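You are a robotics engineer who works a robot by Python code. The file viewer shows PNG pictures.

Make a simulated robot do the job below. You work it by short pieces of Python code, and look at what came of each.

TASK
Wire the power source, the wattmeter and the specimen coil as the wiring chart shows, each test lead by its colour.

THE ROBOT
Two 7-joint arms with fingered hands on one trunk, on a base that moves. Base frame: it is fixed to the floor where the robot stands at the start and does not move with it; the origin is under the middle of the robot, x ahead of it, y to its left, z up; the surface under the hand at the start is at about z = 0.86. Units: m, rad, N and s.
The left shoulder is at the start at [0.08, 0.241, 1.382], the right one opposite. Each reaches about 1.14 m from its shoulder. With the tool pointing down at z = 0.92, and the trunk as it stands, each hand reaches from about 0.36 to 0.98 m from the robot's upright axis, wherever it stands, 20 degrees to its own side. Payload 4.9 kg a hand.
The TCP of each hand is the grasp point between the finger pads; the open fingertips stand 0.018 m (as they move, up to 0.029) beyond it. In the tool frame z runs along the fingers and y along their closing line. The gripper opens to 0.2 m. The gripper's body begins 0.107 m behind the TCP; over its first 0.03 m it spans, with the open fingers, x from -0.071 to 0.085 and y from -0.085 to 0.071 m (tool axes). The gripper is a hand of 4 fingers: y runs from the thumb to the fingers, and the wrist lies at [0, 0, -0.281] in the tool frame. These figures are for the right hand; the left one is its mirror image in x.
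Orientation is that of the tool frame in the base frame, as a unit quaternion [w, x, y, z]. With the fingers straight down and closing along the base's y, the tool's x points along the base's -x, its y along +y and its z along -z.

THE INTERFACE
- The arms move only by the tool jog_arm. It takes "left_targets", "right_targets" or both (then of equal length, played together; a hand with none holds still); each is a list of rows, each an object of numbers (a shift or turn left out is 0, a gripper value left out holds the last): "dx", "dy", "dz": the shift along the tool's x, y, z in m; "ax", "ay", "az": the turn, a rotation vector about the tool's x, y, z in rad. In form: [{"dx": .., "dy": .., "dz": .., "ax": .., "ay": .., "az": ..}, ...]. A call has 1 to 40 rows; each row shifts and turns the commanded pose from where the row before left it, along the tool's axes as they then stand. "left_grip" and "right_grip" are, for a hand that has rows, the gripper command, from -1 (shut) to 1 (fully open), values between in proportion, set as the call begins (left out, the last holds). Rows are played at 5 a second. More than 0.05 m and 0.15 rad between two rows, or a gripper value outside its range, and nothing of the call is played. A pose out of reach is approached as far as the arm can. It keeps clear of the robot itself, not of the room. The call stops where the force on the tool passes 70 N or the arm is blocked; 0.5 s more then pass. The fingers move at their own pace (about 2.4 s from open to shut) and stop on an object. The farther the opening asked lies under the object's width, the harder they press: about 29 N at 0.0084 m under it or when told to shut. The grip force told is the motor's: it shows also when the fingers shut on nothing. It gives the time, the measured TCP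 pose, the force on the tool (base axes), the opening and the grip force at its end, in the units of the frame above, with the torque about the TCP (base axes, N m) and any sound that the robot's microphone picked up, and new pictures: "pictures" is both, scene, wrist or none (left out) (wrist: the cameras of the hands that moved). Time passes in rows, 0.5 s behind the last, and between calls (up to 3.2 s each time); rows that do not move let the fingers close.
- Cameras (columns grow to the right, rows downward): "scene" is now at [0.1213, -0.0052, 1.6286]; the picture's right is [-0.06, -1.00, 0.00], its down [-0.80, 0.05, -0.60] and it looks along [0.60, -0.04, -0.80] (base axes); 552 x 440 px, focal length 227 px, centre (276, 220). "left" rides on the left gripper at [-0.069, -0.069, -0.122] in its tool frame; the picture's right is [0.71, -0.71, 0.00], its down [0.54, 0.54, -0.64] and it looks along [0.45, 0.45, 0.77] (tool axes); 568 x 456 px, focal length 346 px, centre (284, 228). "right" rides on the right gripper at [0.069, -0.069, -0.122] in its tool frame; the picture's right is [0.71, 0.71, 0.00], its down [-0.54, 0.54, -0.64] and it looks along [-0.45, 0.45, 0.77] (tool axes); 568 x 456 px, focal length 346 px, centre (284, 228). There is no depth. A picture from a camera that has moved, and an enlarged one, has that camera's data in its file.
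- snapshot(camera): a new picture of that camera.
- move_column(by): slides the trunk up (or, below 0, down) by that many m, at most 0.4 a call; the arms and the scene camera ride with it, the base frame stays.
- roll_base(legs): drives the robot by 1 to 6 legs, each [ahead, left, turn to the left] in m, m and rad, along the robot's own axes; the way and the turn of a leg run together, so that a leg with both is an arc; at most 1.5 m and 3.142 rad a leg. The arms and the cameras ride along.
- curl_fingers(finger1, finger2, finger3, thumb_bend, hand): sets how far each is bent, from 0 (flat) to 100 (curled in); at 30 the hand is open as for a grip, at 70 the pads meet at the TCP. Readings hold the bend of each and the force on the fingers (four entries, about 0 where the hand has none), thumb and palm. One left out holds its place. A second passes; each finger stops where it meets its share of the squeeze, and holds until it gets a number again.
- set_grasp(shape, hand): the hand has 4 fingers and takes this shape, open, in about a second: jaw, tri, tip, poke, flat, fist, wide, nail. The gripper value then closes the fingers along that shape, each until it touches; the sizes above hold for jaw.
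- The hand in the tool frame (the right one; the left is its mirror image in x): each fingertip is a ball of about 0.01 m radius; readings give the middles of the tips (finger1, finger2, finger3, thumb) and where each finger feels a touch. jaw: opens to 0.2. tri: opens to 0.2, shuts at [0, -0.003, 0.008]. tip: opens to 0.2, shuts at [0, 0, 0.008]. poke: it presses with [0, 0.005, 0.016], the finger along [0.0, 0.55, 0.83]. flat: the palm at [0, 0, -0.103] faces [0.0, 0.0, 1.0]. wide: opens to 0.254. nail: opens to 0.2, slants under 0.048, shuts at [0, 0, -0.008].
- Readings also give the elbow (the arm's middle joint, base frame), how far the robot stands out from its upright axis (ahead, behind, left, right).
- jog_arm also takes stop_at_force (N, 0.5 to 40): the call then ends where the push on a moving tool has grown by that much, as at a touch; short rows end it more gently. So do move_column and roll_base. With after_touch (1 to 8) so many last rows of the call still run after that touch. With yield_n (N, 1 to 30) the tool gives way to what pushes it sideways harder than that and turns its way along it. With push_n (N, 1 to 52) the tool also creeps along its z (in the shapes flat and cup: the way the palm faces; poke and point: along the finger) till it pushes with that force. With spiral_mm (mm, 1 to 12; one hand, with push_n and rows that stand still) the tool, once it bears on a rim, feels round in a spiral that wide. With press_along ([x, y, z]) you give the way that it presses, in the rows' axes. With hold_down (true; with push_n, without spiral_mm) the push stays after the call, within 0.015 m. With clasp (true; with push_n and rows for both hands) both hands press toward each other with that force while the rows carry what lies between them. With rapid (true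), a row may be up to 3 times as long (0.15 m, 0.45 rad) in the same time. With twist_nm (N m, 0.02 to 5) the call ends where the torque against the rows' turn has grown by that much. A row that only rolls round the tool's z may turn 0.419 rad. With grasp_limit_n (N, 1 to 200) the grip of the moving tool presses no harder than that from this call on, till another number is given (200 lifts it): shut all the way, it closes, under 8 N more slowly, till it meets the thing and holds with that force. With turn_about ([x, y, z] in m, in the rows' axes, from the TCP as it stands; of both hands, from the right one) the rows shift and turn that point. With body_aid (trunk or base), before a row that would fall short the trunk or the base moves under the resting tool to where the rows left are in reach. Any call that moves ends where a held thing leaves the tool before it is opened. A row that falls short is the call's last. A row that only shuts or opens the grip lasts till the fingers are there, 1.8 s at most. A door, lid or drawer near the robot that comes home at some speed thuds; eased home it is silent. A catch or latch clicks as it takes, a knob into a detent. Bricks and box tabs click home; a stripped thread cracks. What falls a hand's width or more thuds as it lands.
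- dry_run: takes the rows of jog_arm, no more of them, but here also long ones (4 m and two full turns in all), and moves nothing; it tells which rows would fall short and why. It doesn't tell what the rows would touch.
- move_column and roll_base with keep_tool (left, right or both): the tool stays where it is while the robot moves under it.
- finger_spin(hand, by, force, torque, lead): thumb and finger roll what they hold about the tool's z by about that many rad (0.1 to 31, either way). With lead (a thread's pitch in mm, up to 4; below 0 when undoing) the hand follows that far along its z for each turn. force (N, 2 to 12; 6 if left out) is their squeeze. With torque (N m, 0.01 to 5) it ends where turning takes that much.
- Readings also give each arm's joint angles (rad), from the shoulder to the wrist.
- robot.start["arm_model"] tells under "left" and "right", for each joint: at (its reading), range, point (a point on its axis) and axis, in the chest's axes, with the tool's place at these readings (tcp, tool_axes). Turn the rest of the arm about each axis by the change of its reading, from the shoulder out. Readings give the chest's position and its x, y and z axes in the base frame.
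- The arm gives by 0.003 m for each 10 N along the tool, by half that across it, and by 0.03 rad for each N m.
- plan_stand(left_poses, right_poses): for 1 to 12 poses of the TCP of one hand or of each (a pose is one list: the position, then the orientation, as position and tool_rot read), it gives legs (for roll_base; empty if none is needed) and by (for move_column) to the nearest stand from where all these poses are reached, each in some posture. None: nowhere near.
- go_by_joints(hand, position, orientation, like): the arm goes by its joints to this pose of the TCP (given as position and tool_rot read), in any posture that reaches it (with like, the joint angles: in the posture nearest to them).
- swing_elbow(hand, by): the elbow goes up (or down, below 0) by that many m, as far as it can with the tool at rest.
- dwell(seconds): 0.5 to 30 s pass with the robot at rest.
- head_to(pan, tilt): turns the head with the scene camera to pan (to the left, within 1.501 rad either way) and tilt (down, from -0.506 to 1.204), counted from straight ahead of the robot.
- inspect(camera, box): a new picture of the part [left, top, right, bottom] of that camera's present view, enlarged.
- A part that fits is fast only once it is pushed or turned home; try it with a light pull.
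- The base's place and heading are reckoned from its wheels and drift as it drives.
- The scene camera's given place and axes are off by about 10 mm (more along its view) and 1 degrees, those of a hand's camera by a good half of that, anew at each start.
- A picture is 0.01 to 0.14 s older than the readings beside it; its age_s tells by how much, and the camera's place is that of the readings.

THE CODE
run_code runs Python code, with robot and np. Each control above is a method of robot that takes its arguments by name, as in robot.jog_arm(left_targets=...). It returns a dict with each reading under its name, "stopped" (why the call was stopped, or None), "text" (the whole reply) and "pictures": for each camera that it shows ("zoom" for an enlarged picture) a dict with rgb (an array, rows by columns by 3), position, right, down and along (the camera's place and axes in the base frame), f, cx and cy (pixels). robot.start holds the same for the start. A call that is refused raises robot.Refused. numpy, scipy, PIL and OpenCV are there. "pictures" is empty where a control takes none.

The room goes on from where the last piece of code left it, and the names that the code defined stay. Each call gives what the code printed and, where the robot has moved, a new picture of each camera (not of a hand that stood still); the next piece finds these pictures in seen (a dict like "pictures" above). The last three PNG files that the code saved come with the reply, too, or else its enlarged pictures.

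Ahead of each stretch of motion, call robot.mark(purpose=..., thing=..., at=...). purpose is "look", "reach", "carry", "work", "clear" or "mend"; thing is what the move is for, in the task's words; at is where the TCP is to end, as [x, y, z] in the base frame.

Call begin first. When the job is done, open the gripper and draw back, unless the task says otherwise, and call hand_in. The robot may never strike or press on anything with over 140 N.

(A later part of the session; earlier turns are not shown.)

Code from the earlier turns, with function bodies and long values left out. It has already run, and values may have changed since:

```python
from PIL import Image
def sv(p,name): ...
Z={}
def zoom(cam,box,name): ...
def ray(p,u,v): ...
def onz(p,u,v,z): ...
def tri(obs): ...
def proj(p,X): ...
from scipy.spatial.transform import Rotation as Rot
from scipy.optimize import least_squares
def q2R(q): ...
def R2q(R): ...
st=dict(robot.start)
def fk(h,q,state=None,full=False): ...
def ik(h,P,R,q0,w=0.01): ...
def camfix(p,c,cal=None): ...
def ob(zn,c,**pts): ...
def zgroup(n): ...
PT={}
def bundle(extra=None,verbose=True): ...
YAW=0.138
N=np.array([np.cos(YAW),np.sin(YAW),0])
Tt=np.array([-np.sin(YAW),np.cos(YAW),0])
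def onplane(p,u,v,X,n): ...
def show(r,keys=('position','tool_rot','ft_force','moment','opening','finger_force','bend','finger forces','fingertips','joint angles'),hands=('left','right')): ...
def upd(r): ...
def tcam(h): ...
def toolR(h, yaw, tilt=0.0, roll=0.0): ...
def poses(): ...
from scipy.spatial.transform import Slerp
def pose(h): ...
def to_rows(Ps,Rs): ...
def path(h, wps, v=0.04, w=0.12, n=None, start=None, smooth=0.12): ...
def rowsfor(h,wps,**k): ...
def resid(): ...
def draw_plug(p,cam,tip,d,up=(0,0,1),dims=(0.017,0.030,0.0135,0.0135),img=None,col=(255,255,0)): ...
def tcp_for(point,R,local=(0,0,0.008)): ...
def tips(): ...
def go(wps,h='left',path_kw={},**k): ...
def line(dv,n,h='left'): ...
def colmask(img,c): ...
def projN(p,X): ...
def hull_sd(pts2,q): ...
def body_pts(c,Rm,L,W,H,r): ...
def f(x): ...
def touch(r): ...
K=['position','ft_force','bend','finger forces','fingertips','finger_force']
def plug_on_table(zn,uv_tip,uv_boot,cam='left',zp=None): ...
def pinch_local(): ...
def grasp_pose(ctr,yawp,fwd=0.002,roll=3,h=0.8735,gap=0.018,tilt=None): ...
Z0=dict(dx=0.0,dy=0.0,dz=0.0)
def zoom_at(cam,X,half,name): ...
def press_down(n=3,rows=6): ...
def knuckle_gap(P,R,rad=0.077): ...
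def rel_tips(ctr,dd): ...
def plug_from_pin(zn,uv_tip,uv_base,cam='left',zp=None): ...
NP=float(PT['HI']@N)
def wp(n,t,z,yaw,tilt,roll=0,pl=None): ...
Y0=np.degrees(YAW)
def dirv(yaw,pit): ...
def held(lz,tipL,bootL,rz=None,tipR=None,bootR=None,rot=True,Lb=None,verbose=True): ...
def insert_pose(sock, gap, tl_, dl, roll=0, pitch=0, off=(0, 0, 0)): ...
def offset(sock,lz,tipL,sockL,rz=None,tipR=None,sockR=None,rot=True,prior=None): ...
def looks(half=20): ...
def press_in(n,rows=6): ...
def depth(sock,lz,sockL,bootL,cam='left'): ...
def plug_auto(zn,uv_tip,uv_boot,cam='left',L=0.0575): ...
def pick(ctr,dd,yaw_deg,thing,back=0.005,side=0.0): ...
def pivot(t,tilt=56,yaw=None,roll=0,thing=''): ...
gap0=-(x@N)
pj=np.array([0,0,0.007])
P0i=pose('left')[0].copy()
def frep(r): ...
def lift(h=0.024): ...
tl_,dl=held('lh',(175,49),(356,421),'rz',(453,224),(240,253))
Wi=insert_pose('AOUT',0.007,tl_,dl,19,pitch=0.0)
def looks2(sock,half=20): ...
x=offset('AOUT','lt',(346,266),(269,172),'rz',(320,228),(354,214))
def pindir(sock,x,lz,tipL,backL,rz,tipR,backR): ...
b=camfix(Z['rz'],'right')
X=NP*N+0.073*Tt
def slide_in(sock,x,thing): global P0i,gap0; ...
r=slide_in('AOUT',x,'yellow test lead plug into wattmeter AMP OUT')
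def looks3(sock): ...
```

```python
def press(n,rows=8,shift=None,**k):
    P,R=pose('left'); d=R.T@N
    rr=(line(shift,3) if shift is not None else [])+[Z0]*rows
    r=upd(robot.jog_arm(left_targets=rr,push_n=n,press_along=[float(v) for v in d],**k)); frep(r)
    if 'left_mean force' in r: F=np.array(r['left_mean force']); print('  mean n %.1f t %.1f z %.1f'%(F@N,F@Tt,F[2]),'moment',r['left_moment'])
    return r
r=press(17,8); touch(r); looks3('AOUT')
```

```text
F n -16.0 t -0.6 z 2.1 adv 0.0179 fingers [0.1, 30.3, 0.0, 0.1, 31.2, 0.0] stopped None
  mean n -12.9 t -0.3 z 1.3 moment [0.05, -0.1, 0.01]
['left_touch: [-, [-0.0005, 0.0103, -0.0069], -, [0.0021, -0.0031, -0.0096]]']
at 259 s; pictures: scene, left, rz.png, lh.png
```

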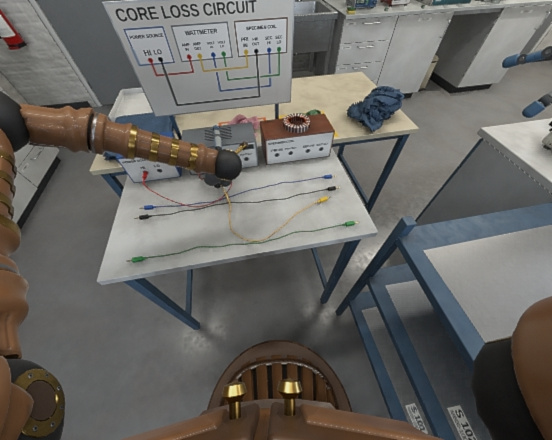

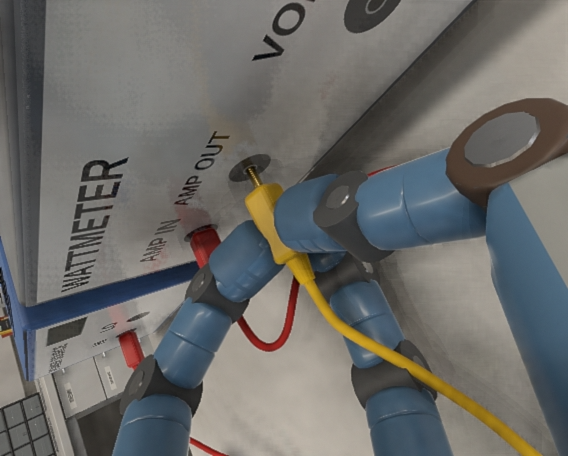

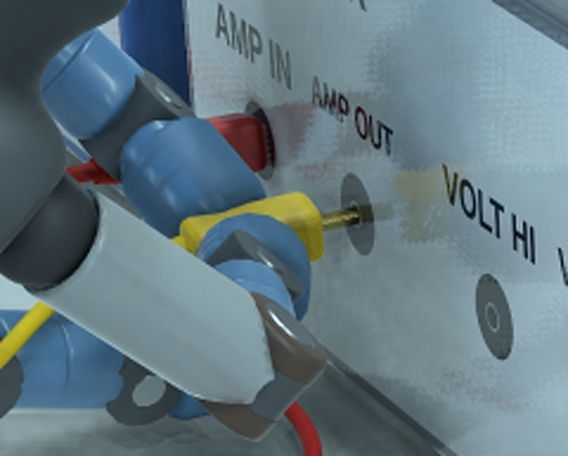

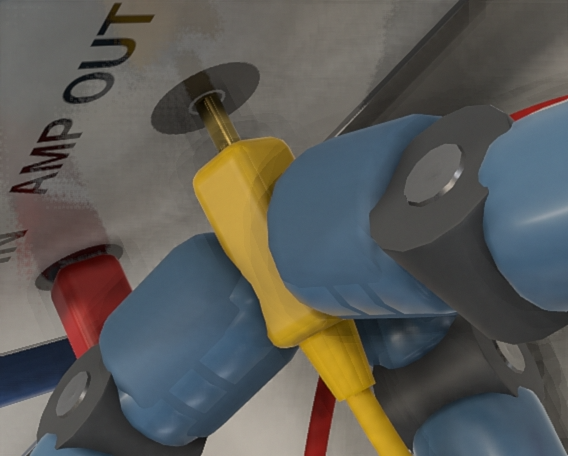

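```python
def press_adj(sock,n,dpitch=0,dyaw=0,shift=(0,0,0),rows=6,nr=3,**k):
    P,R=pose('left'); d=R.T@N; Q=Rot.from_rotvec(-np.radians(dpitch)*Tt+np.radians(dyaw)*np.array([0,0,1.])).as_matrix(); X=PT[sock]
    P1=X+Q@(P-X)+np.array(shift); sl=Slerp([0,1],Rot.from_matrix([R,Q@R]))
    rr=to_rows([P+(P1-P)*i/nr for i in range(nr+1)],[sl(i/nr).as_matrix() for i in range(nr+1)])+[Z0]*rows
    r=upd(robot.jog_arm(left_targets=rr,push_n=n,press_along=[float(v) for v in d],**k)); frep(r)
    if 'left_mean force' in r: F=np.array(r['left_mean force']); print('  mean n %.1f t %.1f z %.1f'%(F@N,F@Tt,F[2]),'moment',r['left_moment'])
    return r
r=press_adj('AOUT',18,dpitch=-2.5,shift=(0,0,0.0005)); touch(r); looks3('AOUT')
```

```text
F n -17.1 t -2.9 z 1.7 adv 0.0210 fingers [0.1, 29.3, 0.0, 0.0, 32.2, 0.0] stopped None
  mean n -16.0 t -1.6 z 1.9 moment [0.02, -0.13, 0.04]
['left_touch: [-, [0.0005, 0.0091, -0.0062], -, [0.0006, -0.0033, -0.0092]]']
at 261 s; pictures: scene, rz.png, lh.png
```

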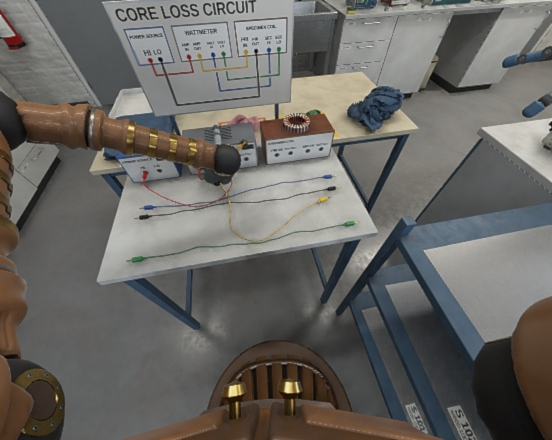

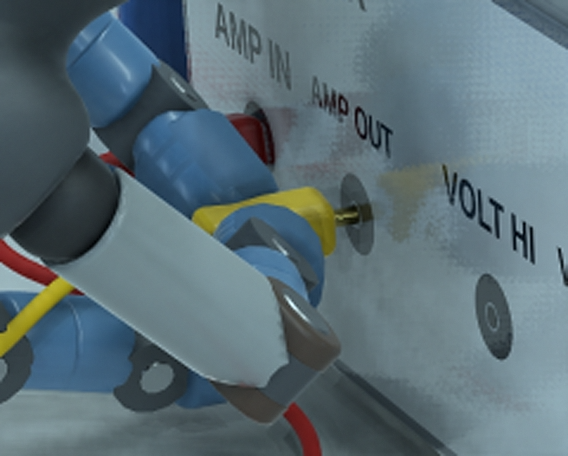

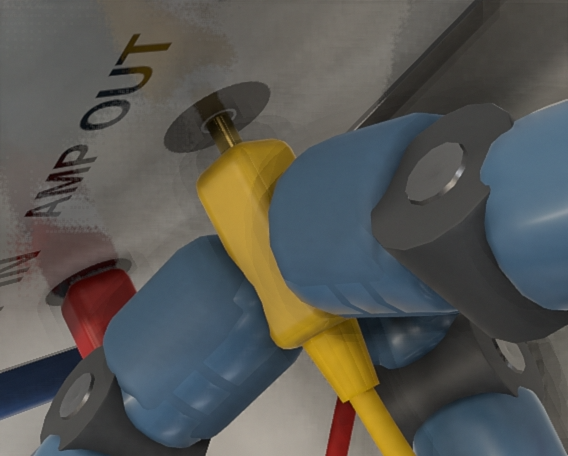

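```python
r=press_adj('AOUT',22,dpitch=-0.5,shift=-0.002*Tt+[0,0,0.0013],rows=7); touch(r); looks3('AOUT')
```

```text
F n -20.4 t 1.5 z 1.8 adv 0.0278 fingers [0.1, 30.9, 0.0, 0.0, 30.7, 0.1] stopped None
  mean n -18.5 t 0.2 z 1.5 moment [0.06, -0.1, 0.07]
['left_touch: [-, [0.0008, 0.0089, -0.0039], -, [0.0021, -0.004, -0.0056]]']
at 263 s; pictures: scene, left, rz.png, lh.png
```

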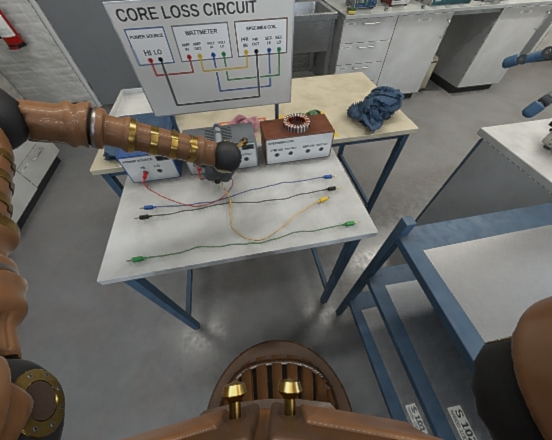

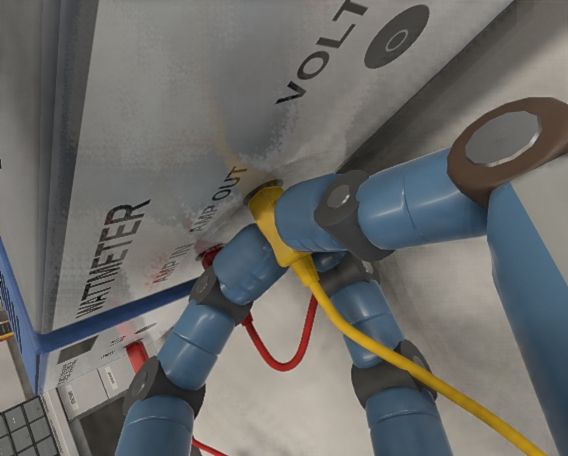

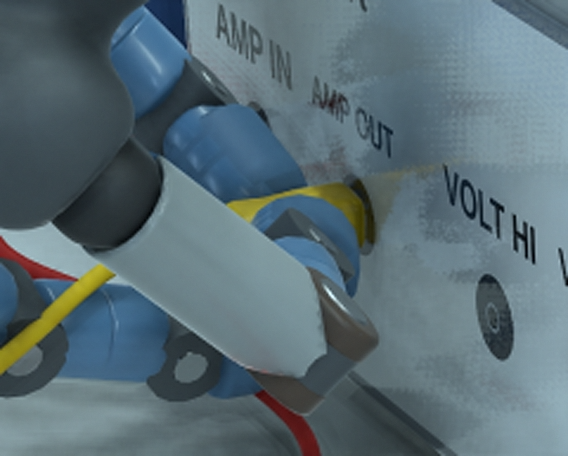

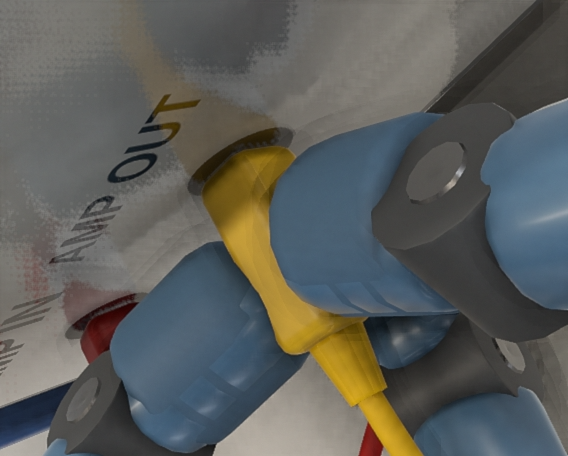

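```python
def pull_check(sock,thing,unload=0.009,slide=0.010):
    robot.mark(purpose='work',thing=thing+' (light pull to check)',at=list(map(float,pose('left')[0]-slide*N)))
    r=upd(robot.jog_arm(left_targets=line(-unload*N,3))); frep(r)
    r=upd(robot.jog_arm(left_targets=[Z0]*2+line(-slide*N,4),grasp_limit_n=4,stop_at_force=7)); frep(r)
    print([np.round([(t-PT[sock])@N,(t-PT[sock])@Tt,t[2]],4) for t in tips()]); return r
r=pull_check('AOUT','yellow test lead in AMP OUT'); looks3('AOUT')
p=zoom('scene',[110,150,370,290],'sc')
```

```text
F n -1.5 t -1.7 z 1.5 adv 0.0253 fingers [0.0, 25.7, 0.0, 0.1, 27.4, 0.0] stopped None
F n 1.8 t -1.4 z 0.8 adv 0.0250 fingers [0.1, 6.6, 0.0, 0.0, 8.2, 0.0] stopped stopped in row 6 (left hand): the force on the tool changed by as much as was asked; the commanded pose now lies on the row's line, as far along as the tool got
[array([ 0.0782, -0.0335,  1.0038]), array([-0.0196,  0.0122,  0.9082]), array([-0.0153,  0.004 ,  0.888 ]), array([-0.0192, -0.0127,  0.9052])]
at 266 s; pictures: scene, left, rz.png, lh.png, sc.png
```

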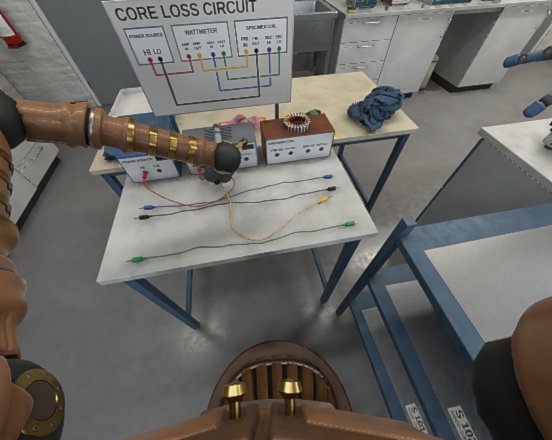

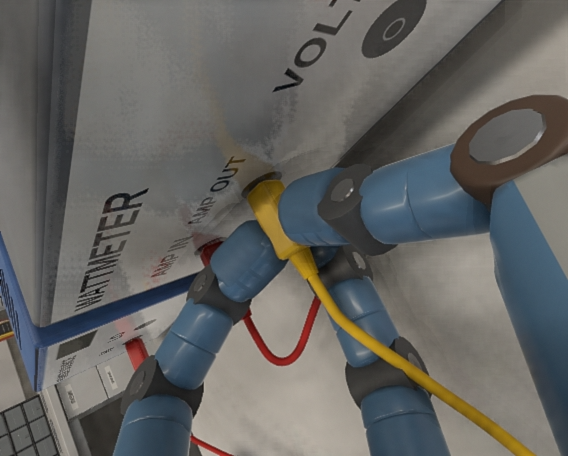

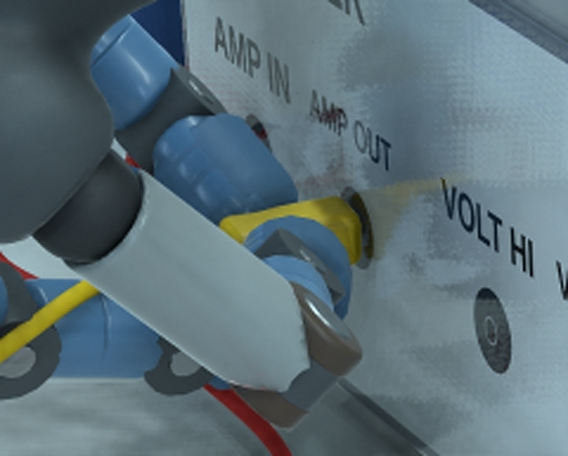

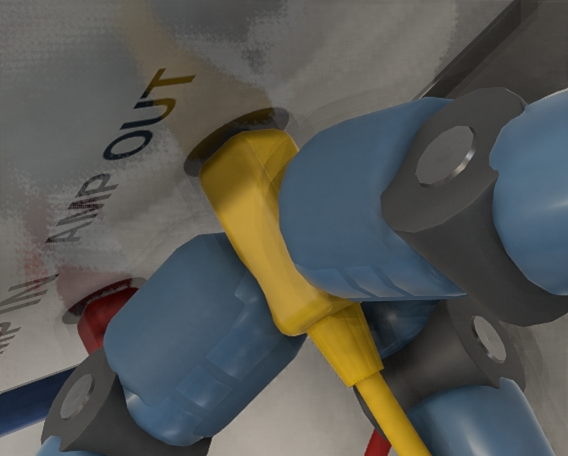

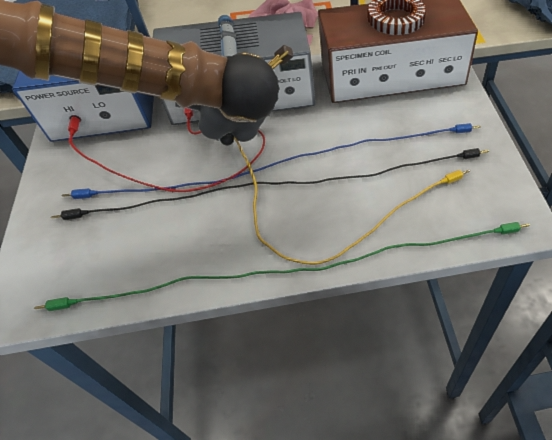

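```python
P,R=pose('left')
Wc=wp(0.67,0.08,0.99,35,32,4,pl=pj)
robot.mark(purpose='clear',thing='yellow test lead in AMP OUT',at=list(map(float,Wc[0])))
p=zoom('scene',[125,190,185,238],'sc')
r=upd(robot.curl_fingers(finger2=63,thumb_bend=58,finger3=66,hand='left')); frep(r)
r=go([(P-0.04*N+[0,0,0.005],R),(P-0.075*N+0.012*Tt+[0,0,0.02],R),(P-0.095*N+0.035*Tt+[0,0,0.065],toolR('left',np.radians(15),np.radians(44),np.radians(12))),Wc],path_kw=dict(v=0.02))
frep(r); show(r,hands=['left'],keys=['bend'])
```

```text
F n 0.1 t 0.1 z 0.1 adv 0.0238 fingers [0.1, 0.1, 0.0, 0.0, 0.1, 0.0] stopped None
rows 13 stopped None err [-0.0009 -0.0015  0.0011] [-0.001  0.003  0.001] F [-0.2, 0.6, 0.2]
F n -0.1 t 0.6 z 0.2 adv -0.1128 fingers [0.1, 0.0, 0.1, 0.1, 0.0, 0.0] stopped None
t 270.4 stopped None
  left bend [4.0, 68.0, 66.0, 57.0]
at 270 s; pictures: scene, left, sc.png
```

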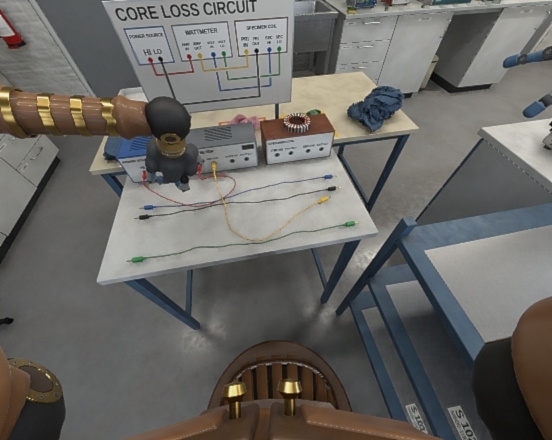

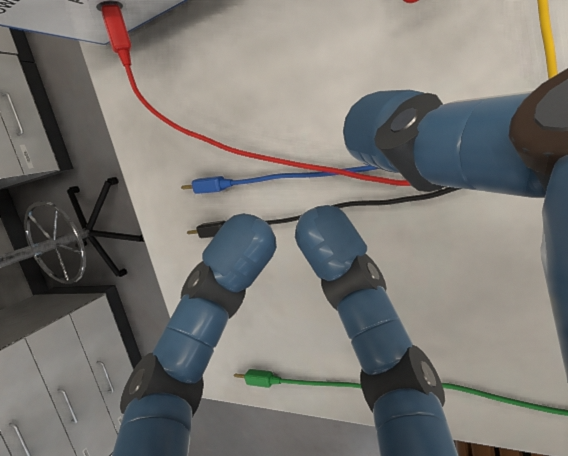

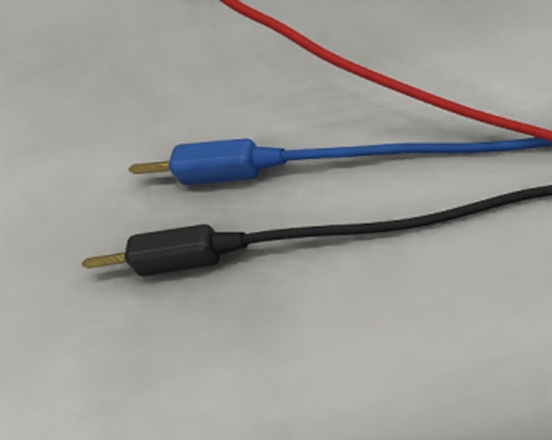

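```python
cb,db,yb=plug_on_table('sc',(129,169),(286,155),'scene')
ck,dk,yk=plug_on_table('sc',(82,264),(247,239),'scene')
zoom('left',[165,160,265,240],'lp')
```

```text
plug [0.6397 0.3024 0.8667] yaw 93.1 len 0.0578 n,t 0.6752 0.2115
plug [0.5979 0.3061 0.8667] yaw 97.8 len 0.0579 n,t 0.6343 0.2209
at 270 s; pictures: lp.png
```

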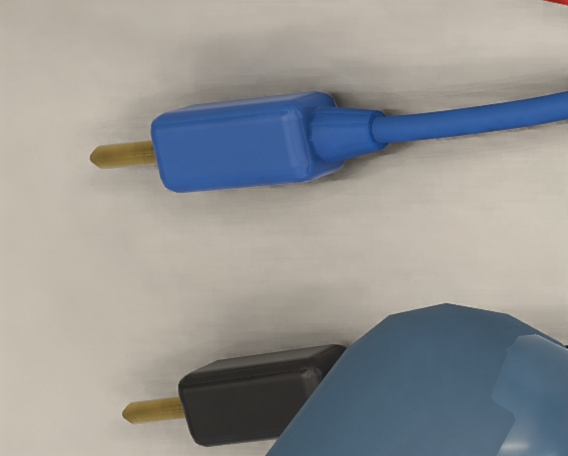

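```python
cb2,db2,yb2=plug_on_table('lp',(90,157),(381,128)); cb3,db3,yb3=plug_auto('lp',(90,157),(381,128))
lf=np.array([-db[1],db[0],0]); print('black rel blue: along',(ck-cb)@db,'lateral',(ck-cb)@lf)
```

```text
plug [0.6409 0.3038 0.8667] yaw 93.0 len 0.058 n,t 0.6766 0.2128
plug [0.6412 0.302  0.8689] yaw 93.0 len 0.0575 n,t 0.6767 0.211
black rel blue: along 0.0059718389668037995 lateral 0.04150654920040697
at 270 s; pictures: none, as the robot has not moved
```

```python
cc=(cb+cb2)/2; dd=dirv(np.radians(93),0)
s0=cc+0.055*dd; Wh=wp(s0@N,s0@Tt,0.880,93,0)
robot.mark(purpose='reach',thing='blue test lead (first plug)',at=list(map(float,wp(cc@N,cc@Tt,0.872,93,0)[0])))
r=go([wp(0.675,0.20,0.975,72,10),(Wh[0]+[0,0,0.04],Wh[1]),Wh],left_grip=-0.76,grasp_limit_n=200,path_kw=dict(v=0.025))
show(r,hands=['left'],keys=K+['opening']); touch(r); print(rel_tips(cc,dd))
p=zoom('scene',[110,170,200,242],'sc')
```

```text
rows 14 stopped None err [-0.0003  0.0001 -0.0022] [-0.002  0.004  0.001] F [-0.5, 0.1, -0.5]
t 273.6 stopped None
  left position [0.6371, 0.3581, 0.8703]
  left ft_force [-0.5, 0.1, -0.5]
  left bend [0.0, 71.0, 0.0, 60.0]
  left finger forces [0.0, 0.0, 0.0, 0.0, 0.0, 0.0]
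  left fingertips [[-0.146, 0.0, -0.0133], [0.0004, 0.0218, -0.0078], [0.1461, 0.0001, -0.0129], [-0.0006, -0.0219, -0.0076]]
  left finger_force 0.1
  left opening 0.0245
[]
[array([0.0547, 0.022 , 0.8782]), array([ 0.0557, -0.0216,  0.8778])]
at 274 s; pictures: scene, left, sc.png
```

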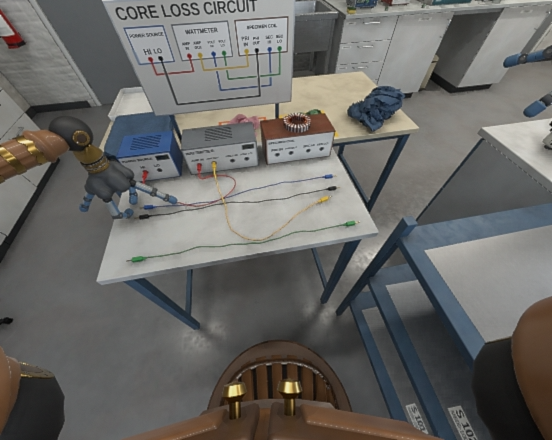

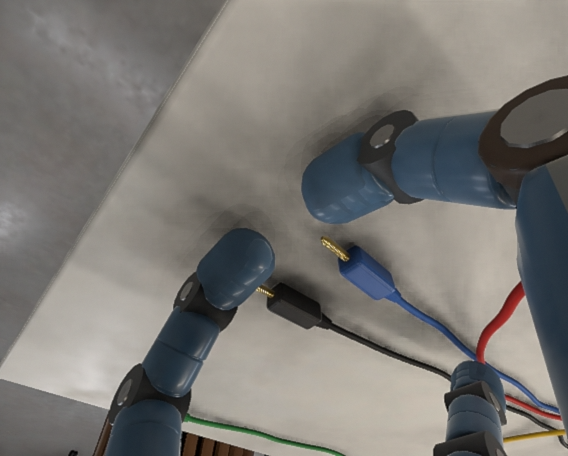

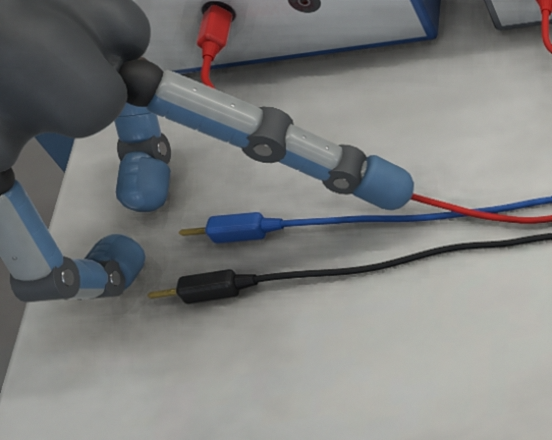

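```python
s1=cc+0.047*dd; s2=cc-0.005*dd
W1=wp(s1@N,s1@Tt,0.8722,93,0); W2=wp(s2@N,s2@Tt,0.8722,93,0)
r=go([W1,W2],path_kw=dict(v=0.005),stop_at_force=5)
show(r,hands=['left'],keys=K+['opening']); touch(r); print(rel_tips(cc,dd))
zoom('left',[150,130,390,340],'lp')
p=zoom('scene',[110,170,200,242],'sc')
```

```text
rows 15 stopped None err [-0.0001  0.001   0.0028] [-0.001 -0.001 -0.   ] F [-0.1, 1.8, 2.9]
t 277.0 stopped None
  left position [0.6404, 0.2991, 0.8675]
  left ft_force [-0.1, 1.8, 2.9]
  left bend [0.0, 71.0, 0.0, 60.0]
  left finger forces [0.0, 1.8, 0.1, 0.0, 0.0, 0.0]
  left fingertips [[-0.146, 0.0, -0.0133], [-0.0014, 0.0211, -0.0078], [0.1461, 0.0001, -0.0129], [-0.0002, -0.0221, -0.0071]]
  left finger_force 0.1
  left opening 0.0224
['left_touch: [-, [0.0047, 0.0486, -0.0063], -, -]']
[array([-0.0026,  0.0212,  0.8753]), array([-0.0038, -0.022 ,  0.8746])]
at 277 s; pictures: scene, left, lp.png, sc.png
```

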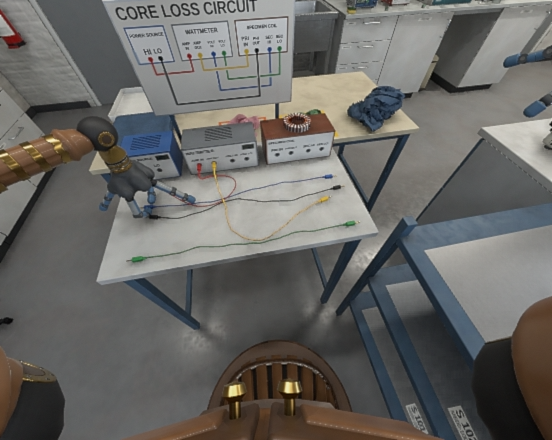

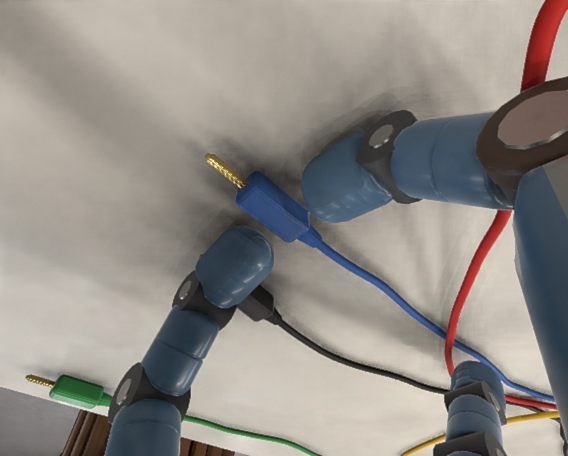

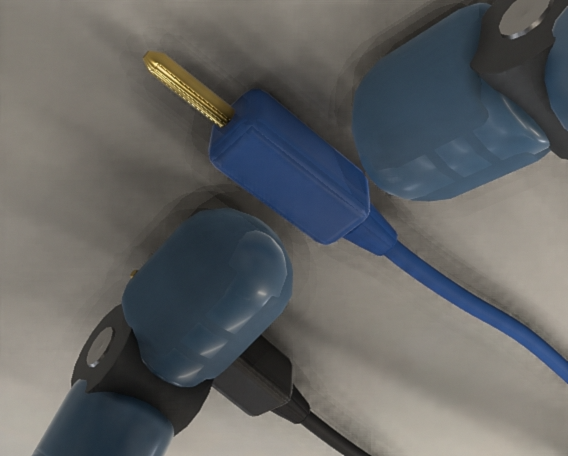

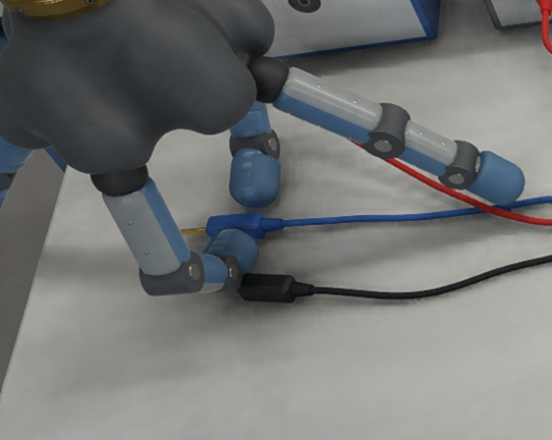

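```python
def al(s,z): q=cc+s*dd; return wp(q@N,q@Tt,z,93,0)
r=go([al(0.005,0.8742),al(-0.011,0.8742),al(-0.004,0.8742)],path_kw=dict(v=0.004,smooth=0.03),stop_at_force=7)
show(r,hands=['left'],keys=K+['opening']); touch(r); print(rel_tips(cc,dd))
zoom('left',[150,130,390,340],'lp')
p=zoom('scene',[125,185,185,233],'sc')
```

```text
rows 11 stopped None err [ 0.0014 -0.0023 -0.0018] [-0.001 -0.004 -0.   ] F [-0.4, -0.6, -0.1]
t 279.7 stopped None
  left position [0.6419, 0.2968, 0.8649]
  left ft_force [-0.4, -0.6, -0.1]
  left bend [0.0, 71.0, 0.0, 60.0]
  left finger forces [0.0, 0.0, 0.0, 0.0, 0.1, 0.1]
  left fingertips [[-0.146, 0.0, -0.0133], [0.0006, 0.0214, -0.0079], [0.1461, 0.0001, -0.0129], [-0.0001, -0.0208, -0.0083]]
  left finger_force 0.1
  left opening 0.0247
[]
[array([-0.007 ,  0.0201,  0.8727]), array([-0.0063, -0.0221,  0.8733])]
at 280 s; pictures: scene, lp.png, sc.png
```

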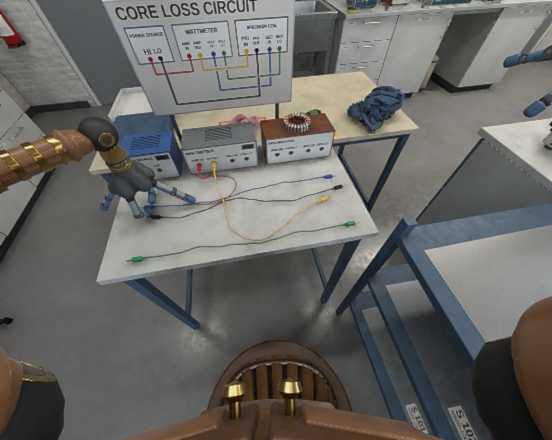

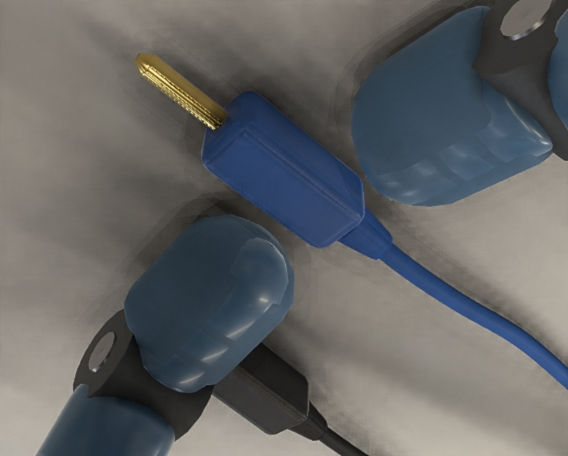

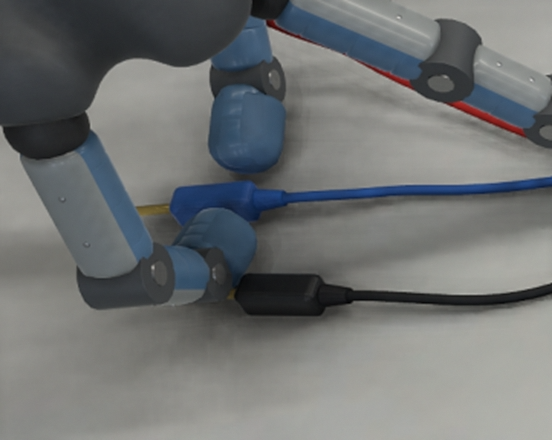

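```python
def pinch(ctr,dd,shift=None):
    rr=(line(shift,2)+[Z0]*2) if shift is not None else [Z0]*4
    r=upd(robot.jog_arm(left_targets=rr,push_n=3)); print('press',r['left_ft_force'],r['left_position'],r['left_finger forces']); touch(r)
    r=upd(robot.jog_arm(left_targets=[Z0]*5,push_n=3,left_grip=-1,grasp_limit_n=5))
    show(r,hands=['left'],keys=K+['opening']); touch(r); print(rel_tips(ctr,dd)); return r
r=pinch(cc,dd,0.002*dd)
zoom('left',[190,130,370,290],'lh')
```

```text
press [0.1, 0.4, 0.0] [0.6421, 0.3001, 0.862] [0.0, 0.3, 0.0, 0.0, 0.1, 0.2]
['left_touch: [-, [0.001, 0.0456, -0.0046], -, -]']
t 283.2 stopped None
  left position [0.6417, 0.2998, 0.8629]
  left ft_force [0.3, 0.5, 3.7]
  left bend [19.0, 73.0, 0.0, 63.0]
  left finger forces [2.6, 6.3, 0.1, 0.1, 6.4, 0.0]
  left fingertips [[-0.1271, -0.0006, 0.0019], [-0.0008, 0.014, -0.0076], [0.1425, 0.0001, -0.0115], [-0.0005, -0.013, -0.0086]]
  left finger_force 5.1
  left opening 0.0072
['left_touch: [[-0.1182, -0.0015, 0.0024], [-0.0011, 0.0068, -0.0071], -, [0.0, -0.0055, -0.0081]]']
[array([-0.0025,  0.0128,  0.8704]), array([-0.0027, -0.0142,  0.8716])]
at 283 s; pictures: scene, left, lh.png
```

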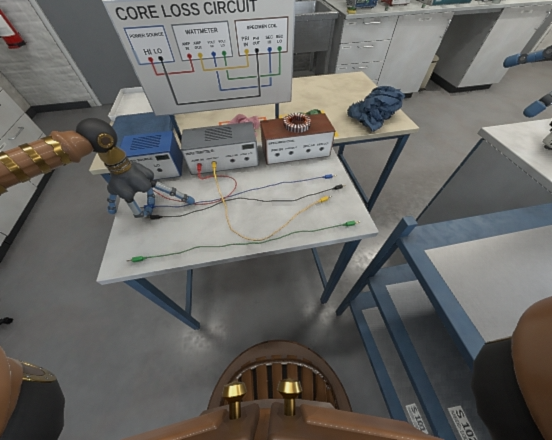

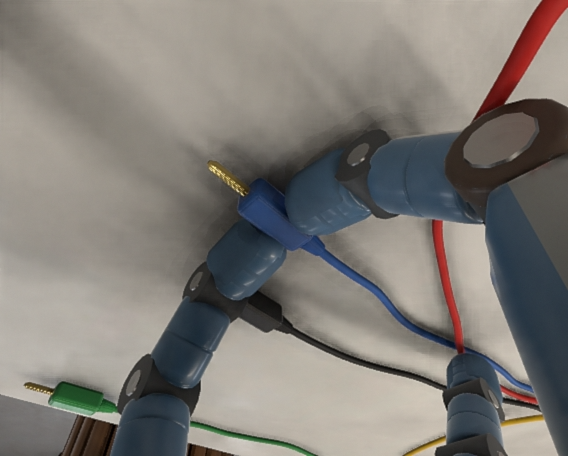

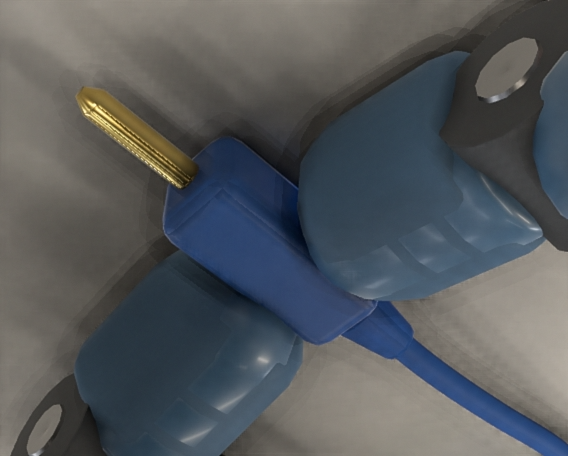

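```python
We=wp(NP+0.011,-0.10,1.012,Y0,56)
robot.mark(purpose='carry',thing='blue test lead (first plug) to wattmeter VOLT HI',at=list(map(float,We[0])))
r=lift()
if r['left_opening']>0.004 and r['left_finger forces'][1]>1.5:
    r=go([wp(0.665,0.16,0.985,64,16),wp(0.69,-0.02,1.035,22,40),wp(NP-0.04,-0.095,1.025,Y0+2,53),We],path_kw=dict(v=0.022))
    show(r,hands=['left'],keys=K+['opening']); touch(r); print(tips())
p=zoom('scene',[110,130,370,290],'sc')
```

```text
lift [0.0, 5.2, 0.0, 0.1, 5.3, 0.0] 0.0062 0.028022312538404173
rows 24 stopped None err [-0.0008  0.0001 -0.0038] [ 0.001  0.008 -0.001] F [0.2, 0.3, 0.5]
t 289.8 stopped None
  left position [0.8396, 0.0159, 1.004]
  left ft_force [0.2, 0.3, 0.5]
  left bend [22.0, 73.0, 23.0, 64.0]
  left finger forces [0.0, 6.1, 0.0, 0.0, 6.1, 0.0]
  left fingertips [[-0.1212, 0.0, 0.0038], [0.0, 0.0143, -0.0068], [0.1207, -0.0003, 0.0033], [-0.0003, -0.0131, -0.0068]]
  left finger_force 5.0
  left opening 0.0061
['left_touch: [-, [0.0006, 0.0069, -0.0073], -, [0.0001, -0.0065, -0.0068]]']
[array([0.9107, 0.0255, 1.1018]), array([0.8321, 0.0293, 1.0079]), array([0.7747, 0.0069, 0.9026]), array([0.836 , 0.0022, 1.0081])]
at 290 s; pictures: scene, left, sc.png
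```

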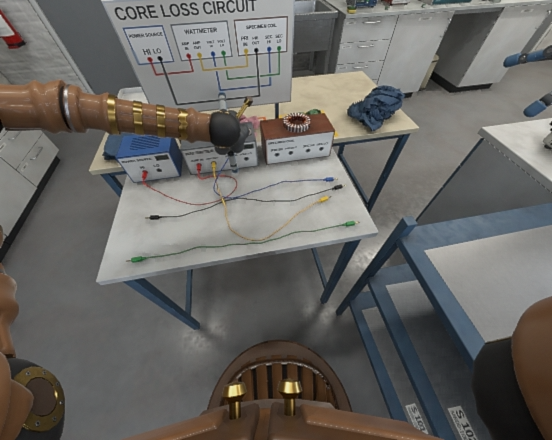

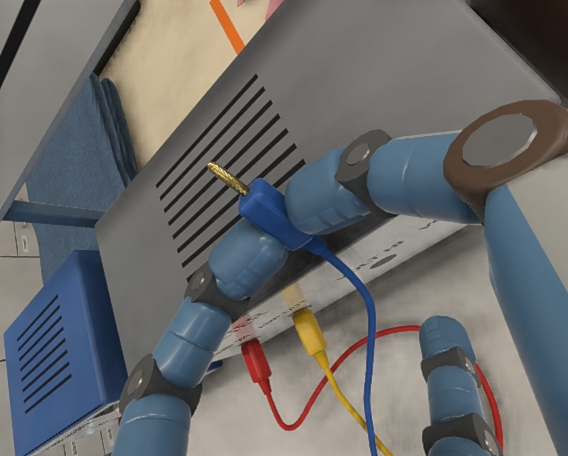

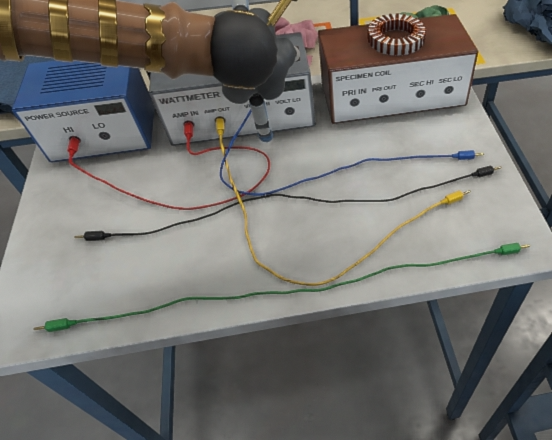

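```python
r=pivot(-0.10,56,thing='blue test lead (first plug)')
zoom('left',[190,130,370,290],'lh')
p=zoom_at('right',(tips()[1]+tips()[3])/2,24,'rz'); Image.fromarray(p['rgb']).rotate(180).save('rz.png')
```

```text
rows 11 stopped stopped in row 11 (left hand): the force on the tool changed by as much as was asked; the commanded pose now lies on the row's line, as far along as the tool got err [-0.0008 -0.0007  0.0054] [ 0.002 -0.004 -0.001] F [-0.2, -0.4, 1.8]
t 292.5 stopped stopped in row 11 (left hand): the force on the tool changed by as much as was asked; the commanded pose now lies on the row's line, as far along as the tool got
  left position [0.8604, 0.018, 0.9852]
  left ft_force [-0.2, -0.4, 1.8]
  left bend [22.0, 74.0, 23.0, 63.0]
  left finger forces [0.1, 5.6, 0.0, 0.1, 6.6, 0.0]
  left fingertips [[-0.1212, 0.0, 0.0038], [0.0004, 0.0129, -0.0076], [0.1207, -0.0003, 0.0033], [0.0003, -0.0134, -0.008]]
  left finger_force 4.7
  left opening 0.0066
['left_touch: [-, [0.0007, 0.0068, -0.0053], -, [0.0013, -0.0066, -0.0026]]']
[array([0.9303, 0.0275, 1.0838]), array([0.8522, 0.0299, 0.9891]), array([0.7967, 0.0091, 0.883 ]), array([0.8555, 0.0038, 0.9894])]
at 293 s; pictures: scene, left, lh.png, rz.png
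```

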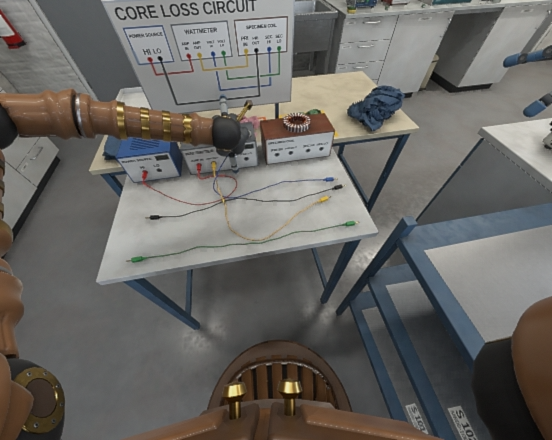

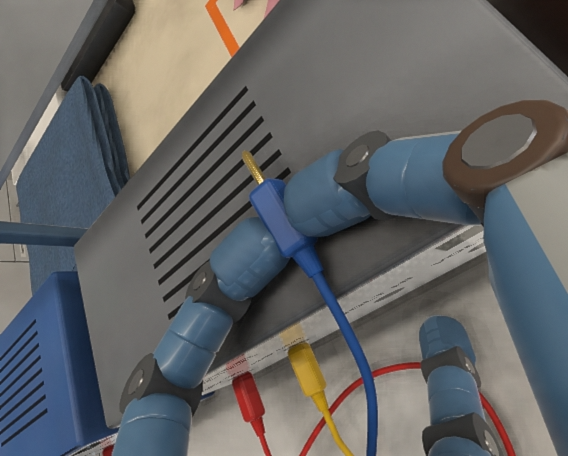

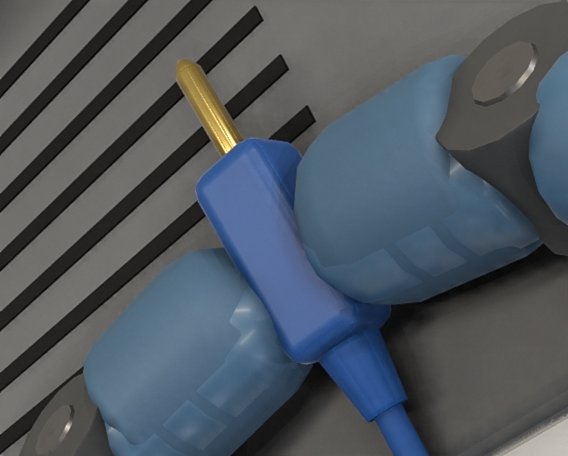

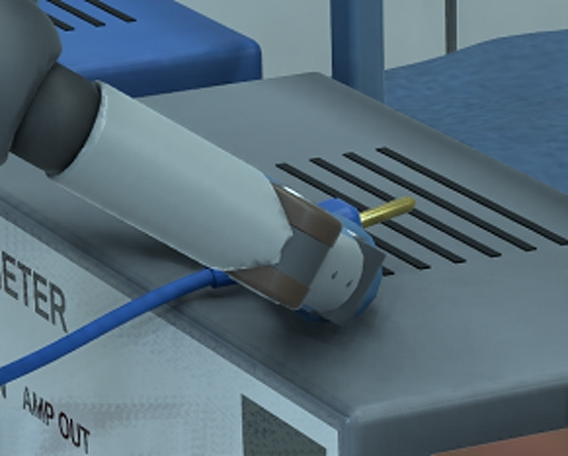

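```python
tl_,dl=held('lh',(183,61),(385,413),'rz',(415,202),(213,277))
rel=np.degrees(np.arctan2(dl[2],-dl[0]))
Wc=wp(NP-0.056,-0.097,0.992,Y0,rel,4)
robot.mark(purpose='carry',thing='blue test lead (first plug) to wattmeter VOLT HI',at=list(map(float,insert_pose('VHI',0.007,tl_,dl,10)[0])))
r=go([wp(NP+0.015,-0.10,1.003,Y0,54),wp(NP-0.025,-0.099,1.002,Y0,49,2),Wc],path_kw=dict(v=0.014),grasp_limit_n=20)
show(r,hands=['left'],keys=K+['opening']); touch(r); print(np.linalg.norm(tips()[1]-tips()[3]))
if r['left_finger forces'][1]>8:
    r=upd(robot.curl_fingers(finger1=0,finger3=69,hand='left')); show(r,hands=['left'],keys=['bend','finger forces'])
    Wi=insert_pose('VHI',0.022,tl_,dl,10,pitch=-1)
    r=go([(Wi[0]+[0,0,0.068],Wi[1])],path_kw=dict(n=9),grasp_limit_n=200); show(r,hands=['left'],keys=K); touch(r); print(tips())
zoom('left',[190,130,370,290],'lh')
p=zoom_at('right',(tips()[1]+tips()[3])/2,28,'rz'); Image.fromarray(p['rgb']).rotate(180).save('rz.png')
```

```text
tip [0.8896 0.0217 0.9949] yaw 7.6 pitch 9.7 | pinch behind tip 0.0365 off axis [-0.0001 -0.0001  0.0005] | rel tilt 46.5 res [-0.4  0.3  0.6 -0.4  0.2  0.   0.2 -2.1 -0.1]
  right cam offset px [ -6.2 -18. ]
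rows 9 stopped None err [-0.002   0.0008 -0.0009] [-0.    -0.003  0.001] F [-0.6, 0.1, 0.4]
t 294.6 stopped None
  left position [0.7708, 0.0106, 0.986]
  left ft_force [-0.6, 0.1, 0.4]
  left bend [26.0, 74.0, 26.0, 64.0]
  left finger forces [0.1, 16.9, 0.1, 0.0, 16.9, 0.1]
  left fingertips [[-0.1159, -0.0004, 0.0068], [0.0004, 0.0129, -0.0076], [0.1161, -0.0008, 0.0056], [0.0, -0.0121, -0.0075]]
  left finger_force 20.1
  left opening 0.006
['left_touch: [-, [-0.0001, 0.0072, -0.0016], -, [-0.0005, -0.0055, -0.0011]]']
0.02500339976883143
t 295.7 stopped None
  left bend [13.0, 74.0, 39.0, 64.0]
  left finger forces [0.0, 16.9, 0.0, 0.0, 16.9, 0.0]
rows 9 stopped None err [ 0.001   0.0007 -0.0012] [ 0.     0.001 -0.   ] F [-0.2, 0.0, 0.7]
t 297.8 stopped None
  left position [0.7701, 0.0153, 0.9669]
  left ft_force [-0.2, 0.0, 0.7]
  left bend [8.0, 74.0, 51.0, 64.0]
  left finger forces [0.0, 16.9, 0.0, 0.0, 16.9, 0.0]
  left fingertips [[-0.1391, 0.0, -0.0093], [0.0004, 0.0129, -0.0076], [0.0527, -0.0007, 0.0177], [0.0, -0.0121, -0.0075]]
  left finger_force 16.9
['left_touch: [-, [0.0001, 0.0072, -0.002], -, [0.0, -0.0051, -0.001]]']
[array([0.8626, 0.0097, 1.0711]), array([0.7628, 0.0262, 0.9741]), array([0.7449, 0.0199, 0.9175]), array([0.7666, 0.0019, 0.97  ])]
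at 298 s; pictures: scene, left, lh.png, rz.png
```

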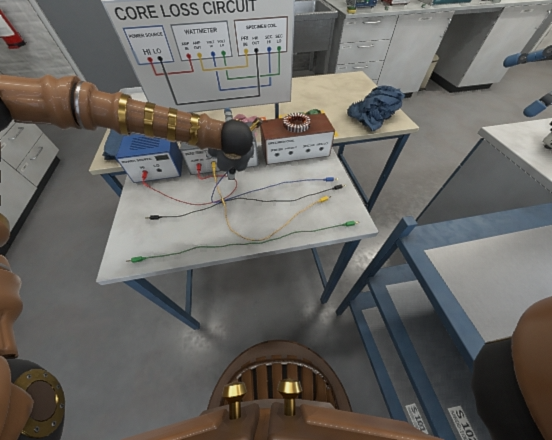

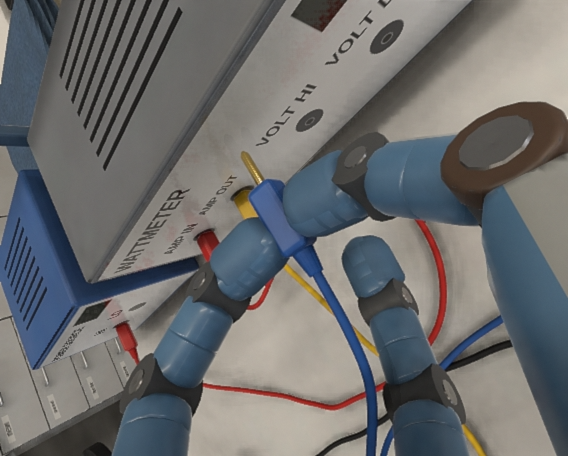

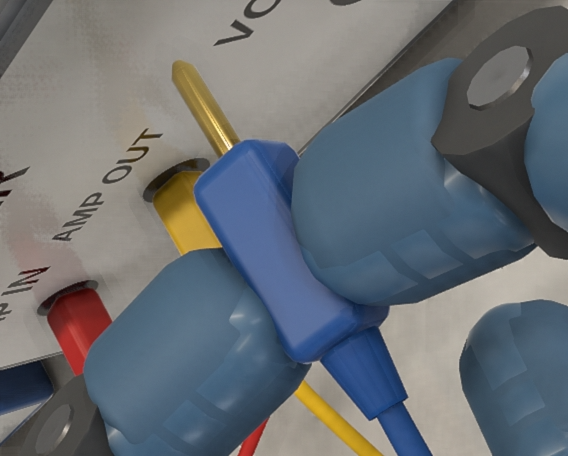

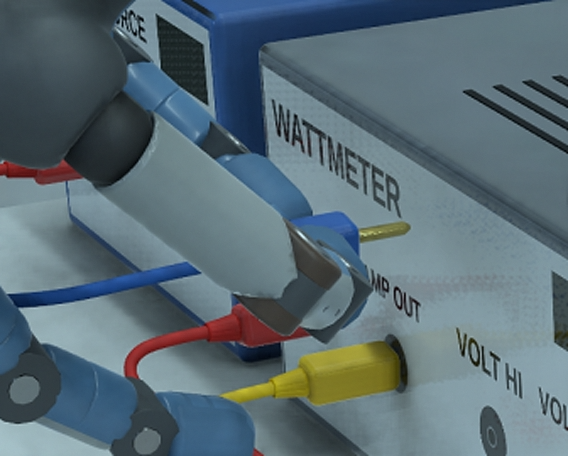

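```python
r=upd(robot.curl_fingers(finger3=70,hand='left')); show(r,hands=['left'],keys=K); touch(r); print(tips())
zoom('left',[190,130,370,290],'lh')
p=zoom_at('right',(tips()[1]+tips()[3])/2,28,'rz'); Image.fromarray(p['rgb']).rotate(180).save('rz.png')
```

```text
t 299.0 stopped None
  left position [0.7702, 0.0154, 0.9671]
  left ft_force [0.3, 0.4, 0.1]
  left bend [8.0, 73.0, 61.0, 63.0]
  left finger forces [0.0, 18.2, 0.0, 0.0, 18.3, 0.1]
  left fingertips [[-0.1391, 0.0, -0.0093], [0.0001, 0.0141, -0.0069], [0.0266, -0.0002, 0.0136], [-0.0004, -0.0086, -0.0104]]
  left finger_force 18.3
['left_touch: [-, [-0.0002, 0.0092, -0.0073], -, [0.0009, -0.0041, -0.009]]']
[array([0.8627, 0.0098, 1.0713]), array([0.7634, 0.0276, 0.9742]), array([0.7607, 0.0189, 0.939 ]), array([0.7645, 0.0047, 0.9731])]
at 299 s; pictures: scene, lh.png, rz.png
```

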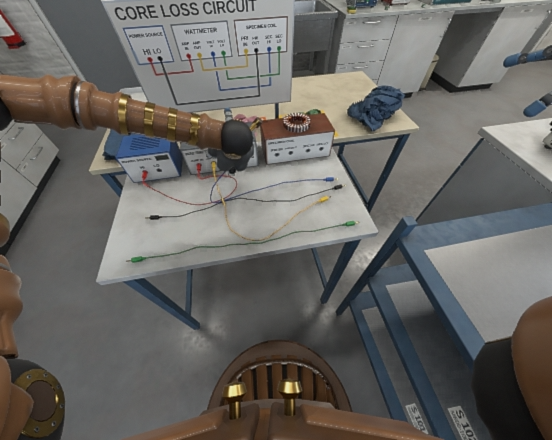

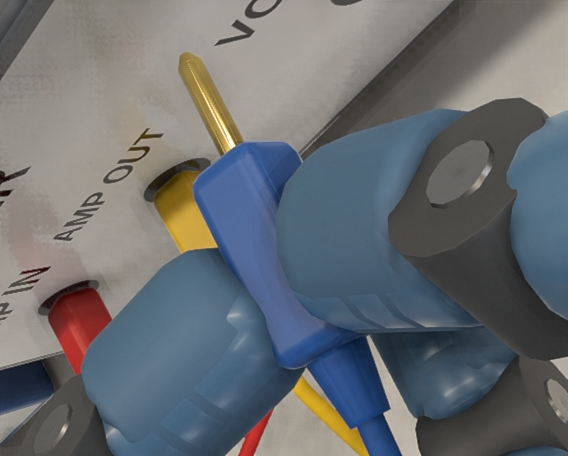

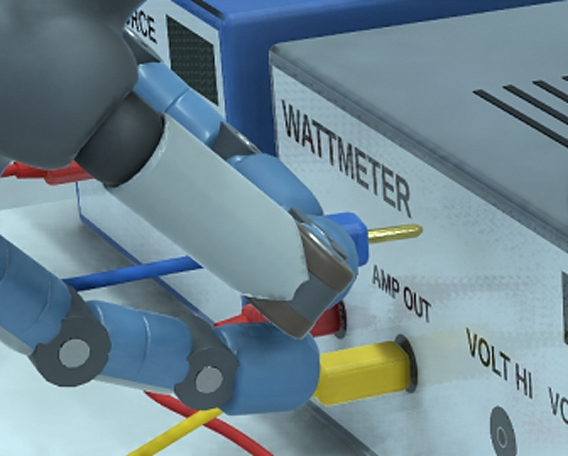

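```python
b=camfix(Z['rz'],'right'); f2=lambda X:np.round(np.array([567,455])-proj(b,X),1)
print('yellow model',f2(PT['AOUT']),f2(PT['AOUT']-0.03*N))
tl_,dl=held('lh',(187,53),(368,420),'rz',(423,230),(423-54*3.27,230+6*3.27))
tl2,dl2=held('lh',(187,53),(368,420))
p=zoom_at('right',PT['AOUT']-0.02*N+[0,0,0.03],14,'rz2'); Image.fromarray(p['rgb']).rotate(180).save('rz2.png')
```

```text
yellow model [395.6 353.8] [304.5 371.9]
tip [0.8028 0.0185 0.9686] yaw 6.7 pitch -4.4 | pinch behind tip 0.0391 off axis [-0.0001  0.0023  0.0021] | rel tilt 49.6 res [-0.7  2.3 -0.2 -2.9 -3.   0.6  1.  -9.1 -0.8]
  right cam offset px [-3.1 -8.8]
tip [0.8024 0.0169 0.9699] yaw 1.2 pitch 1.2 | pinch behind tip 0.0383 off axis [-0.0001  0.0001  0.0045] | rel tilt 43.1 res [-0.1  0.1 -0.2  0.  -0.5 -0.2  1.5]
at 299 s; pictures: rz2.png
```

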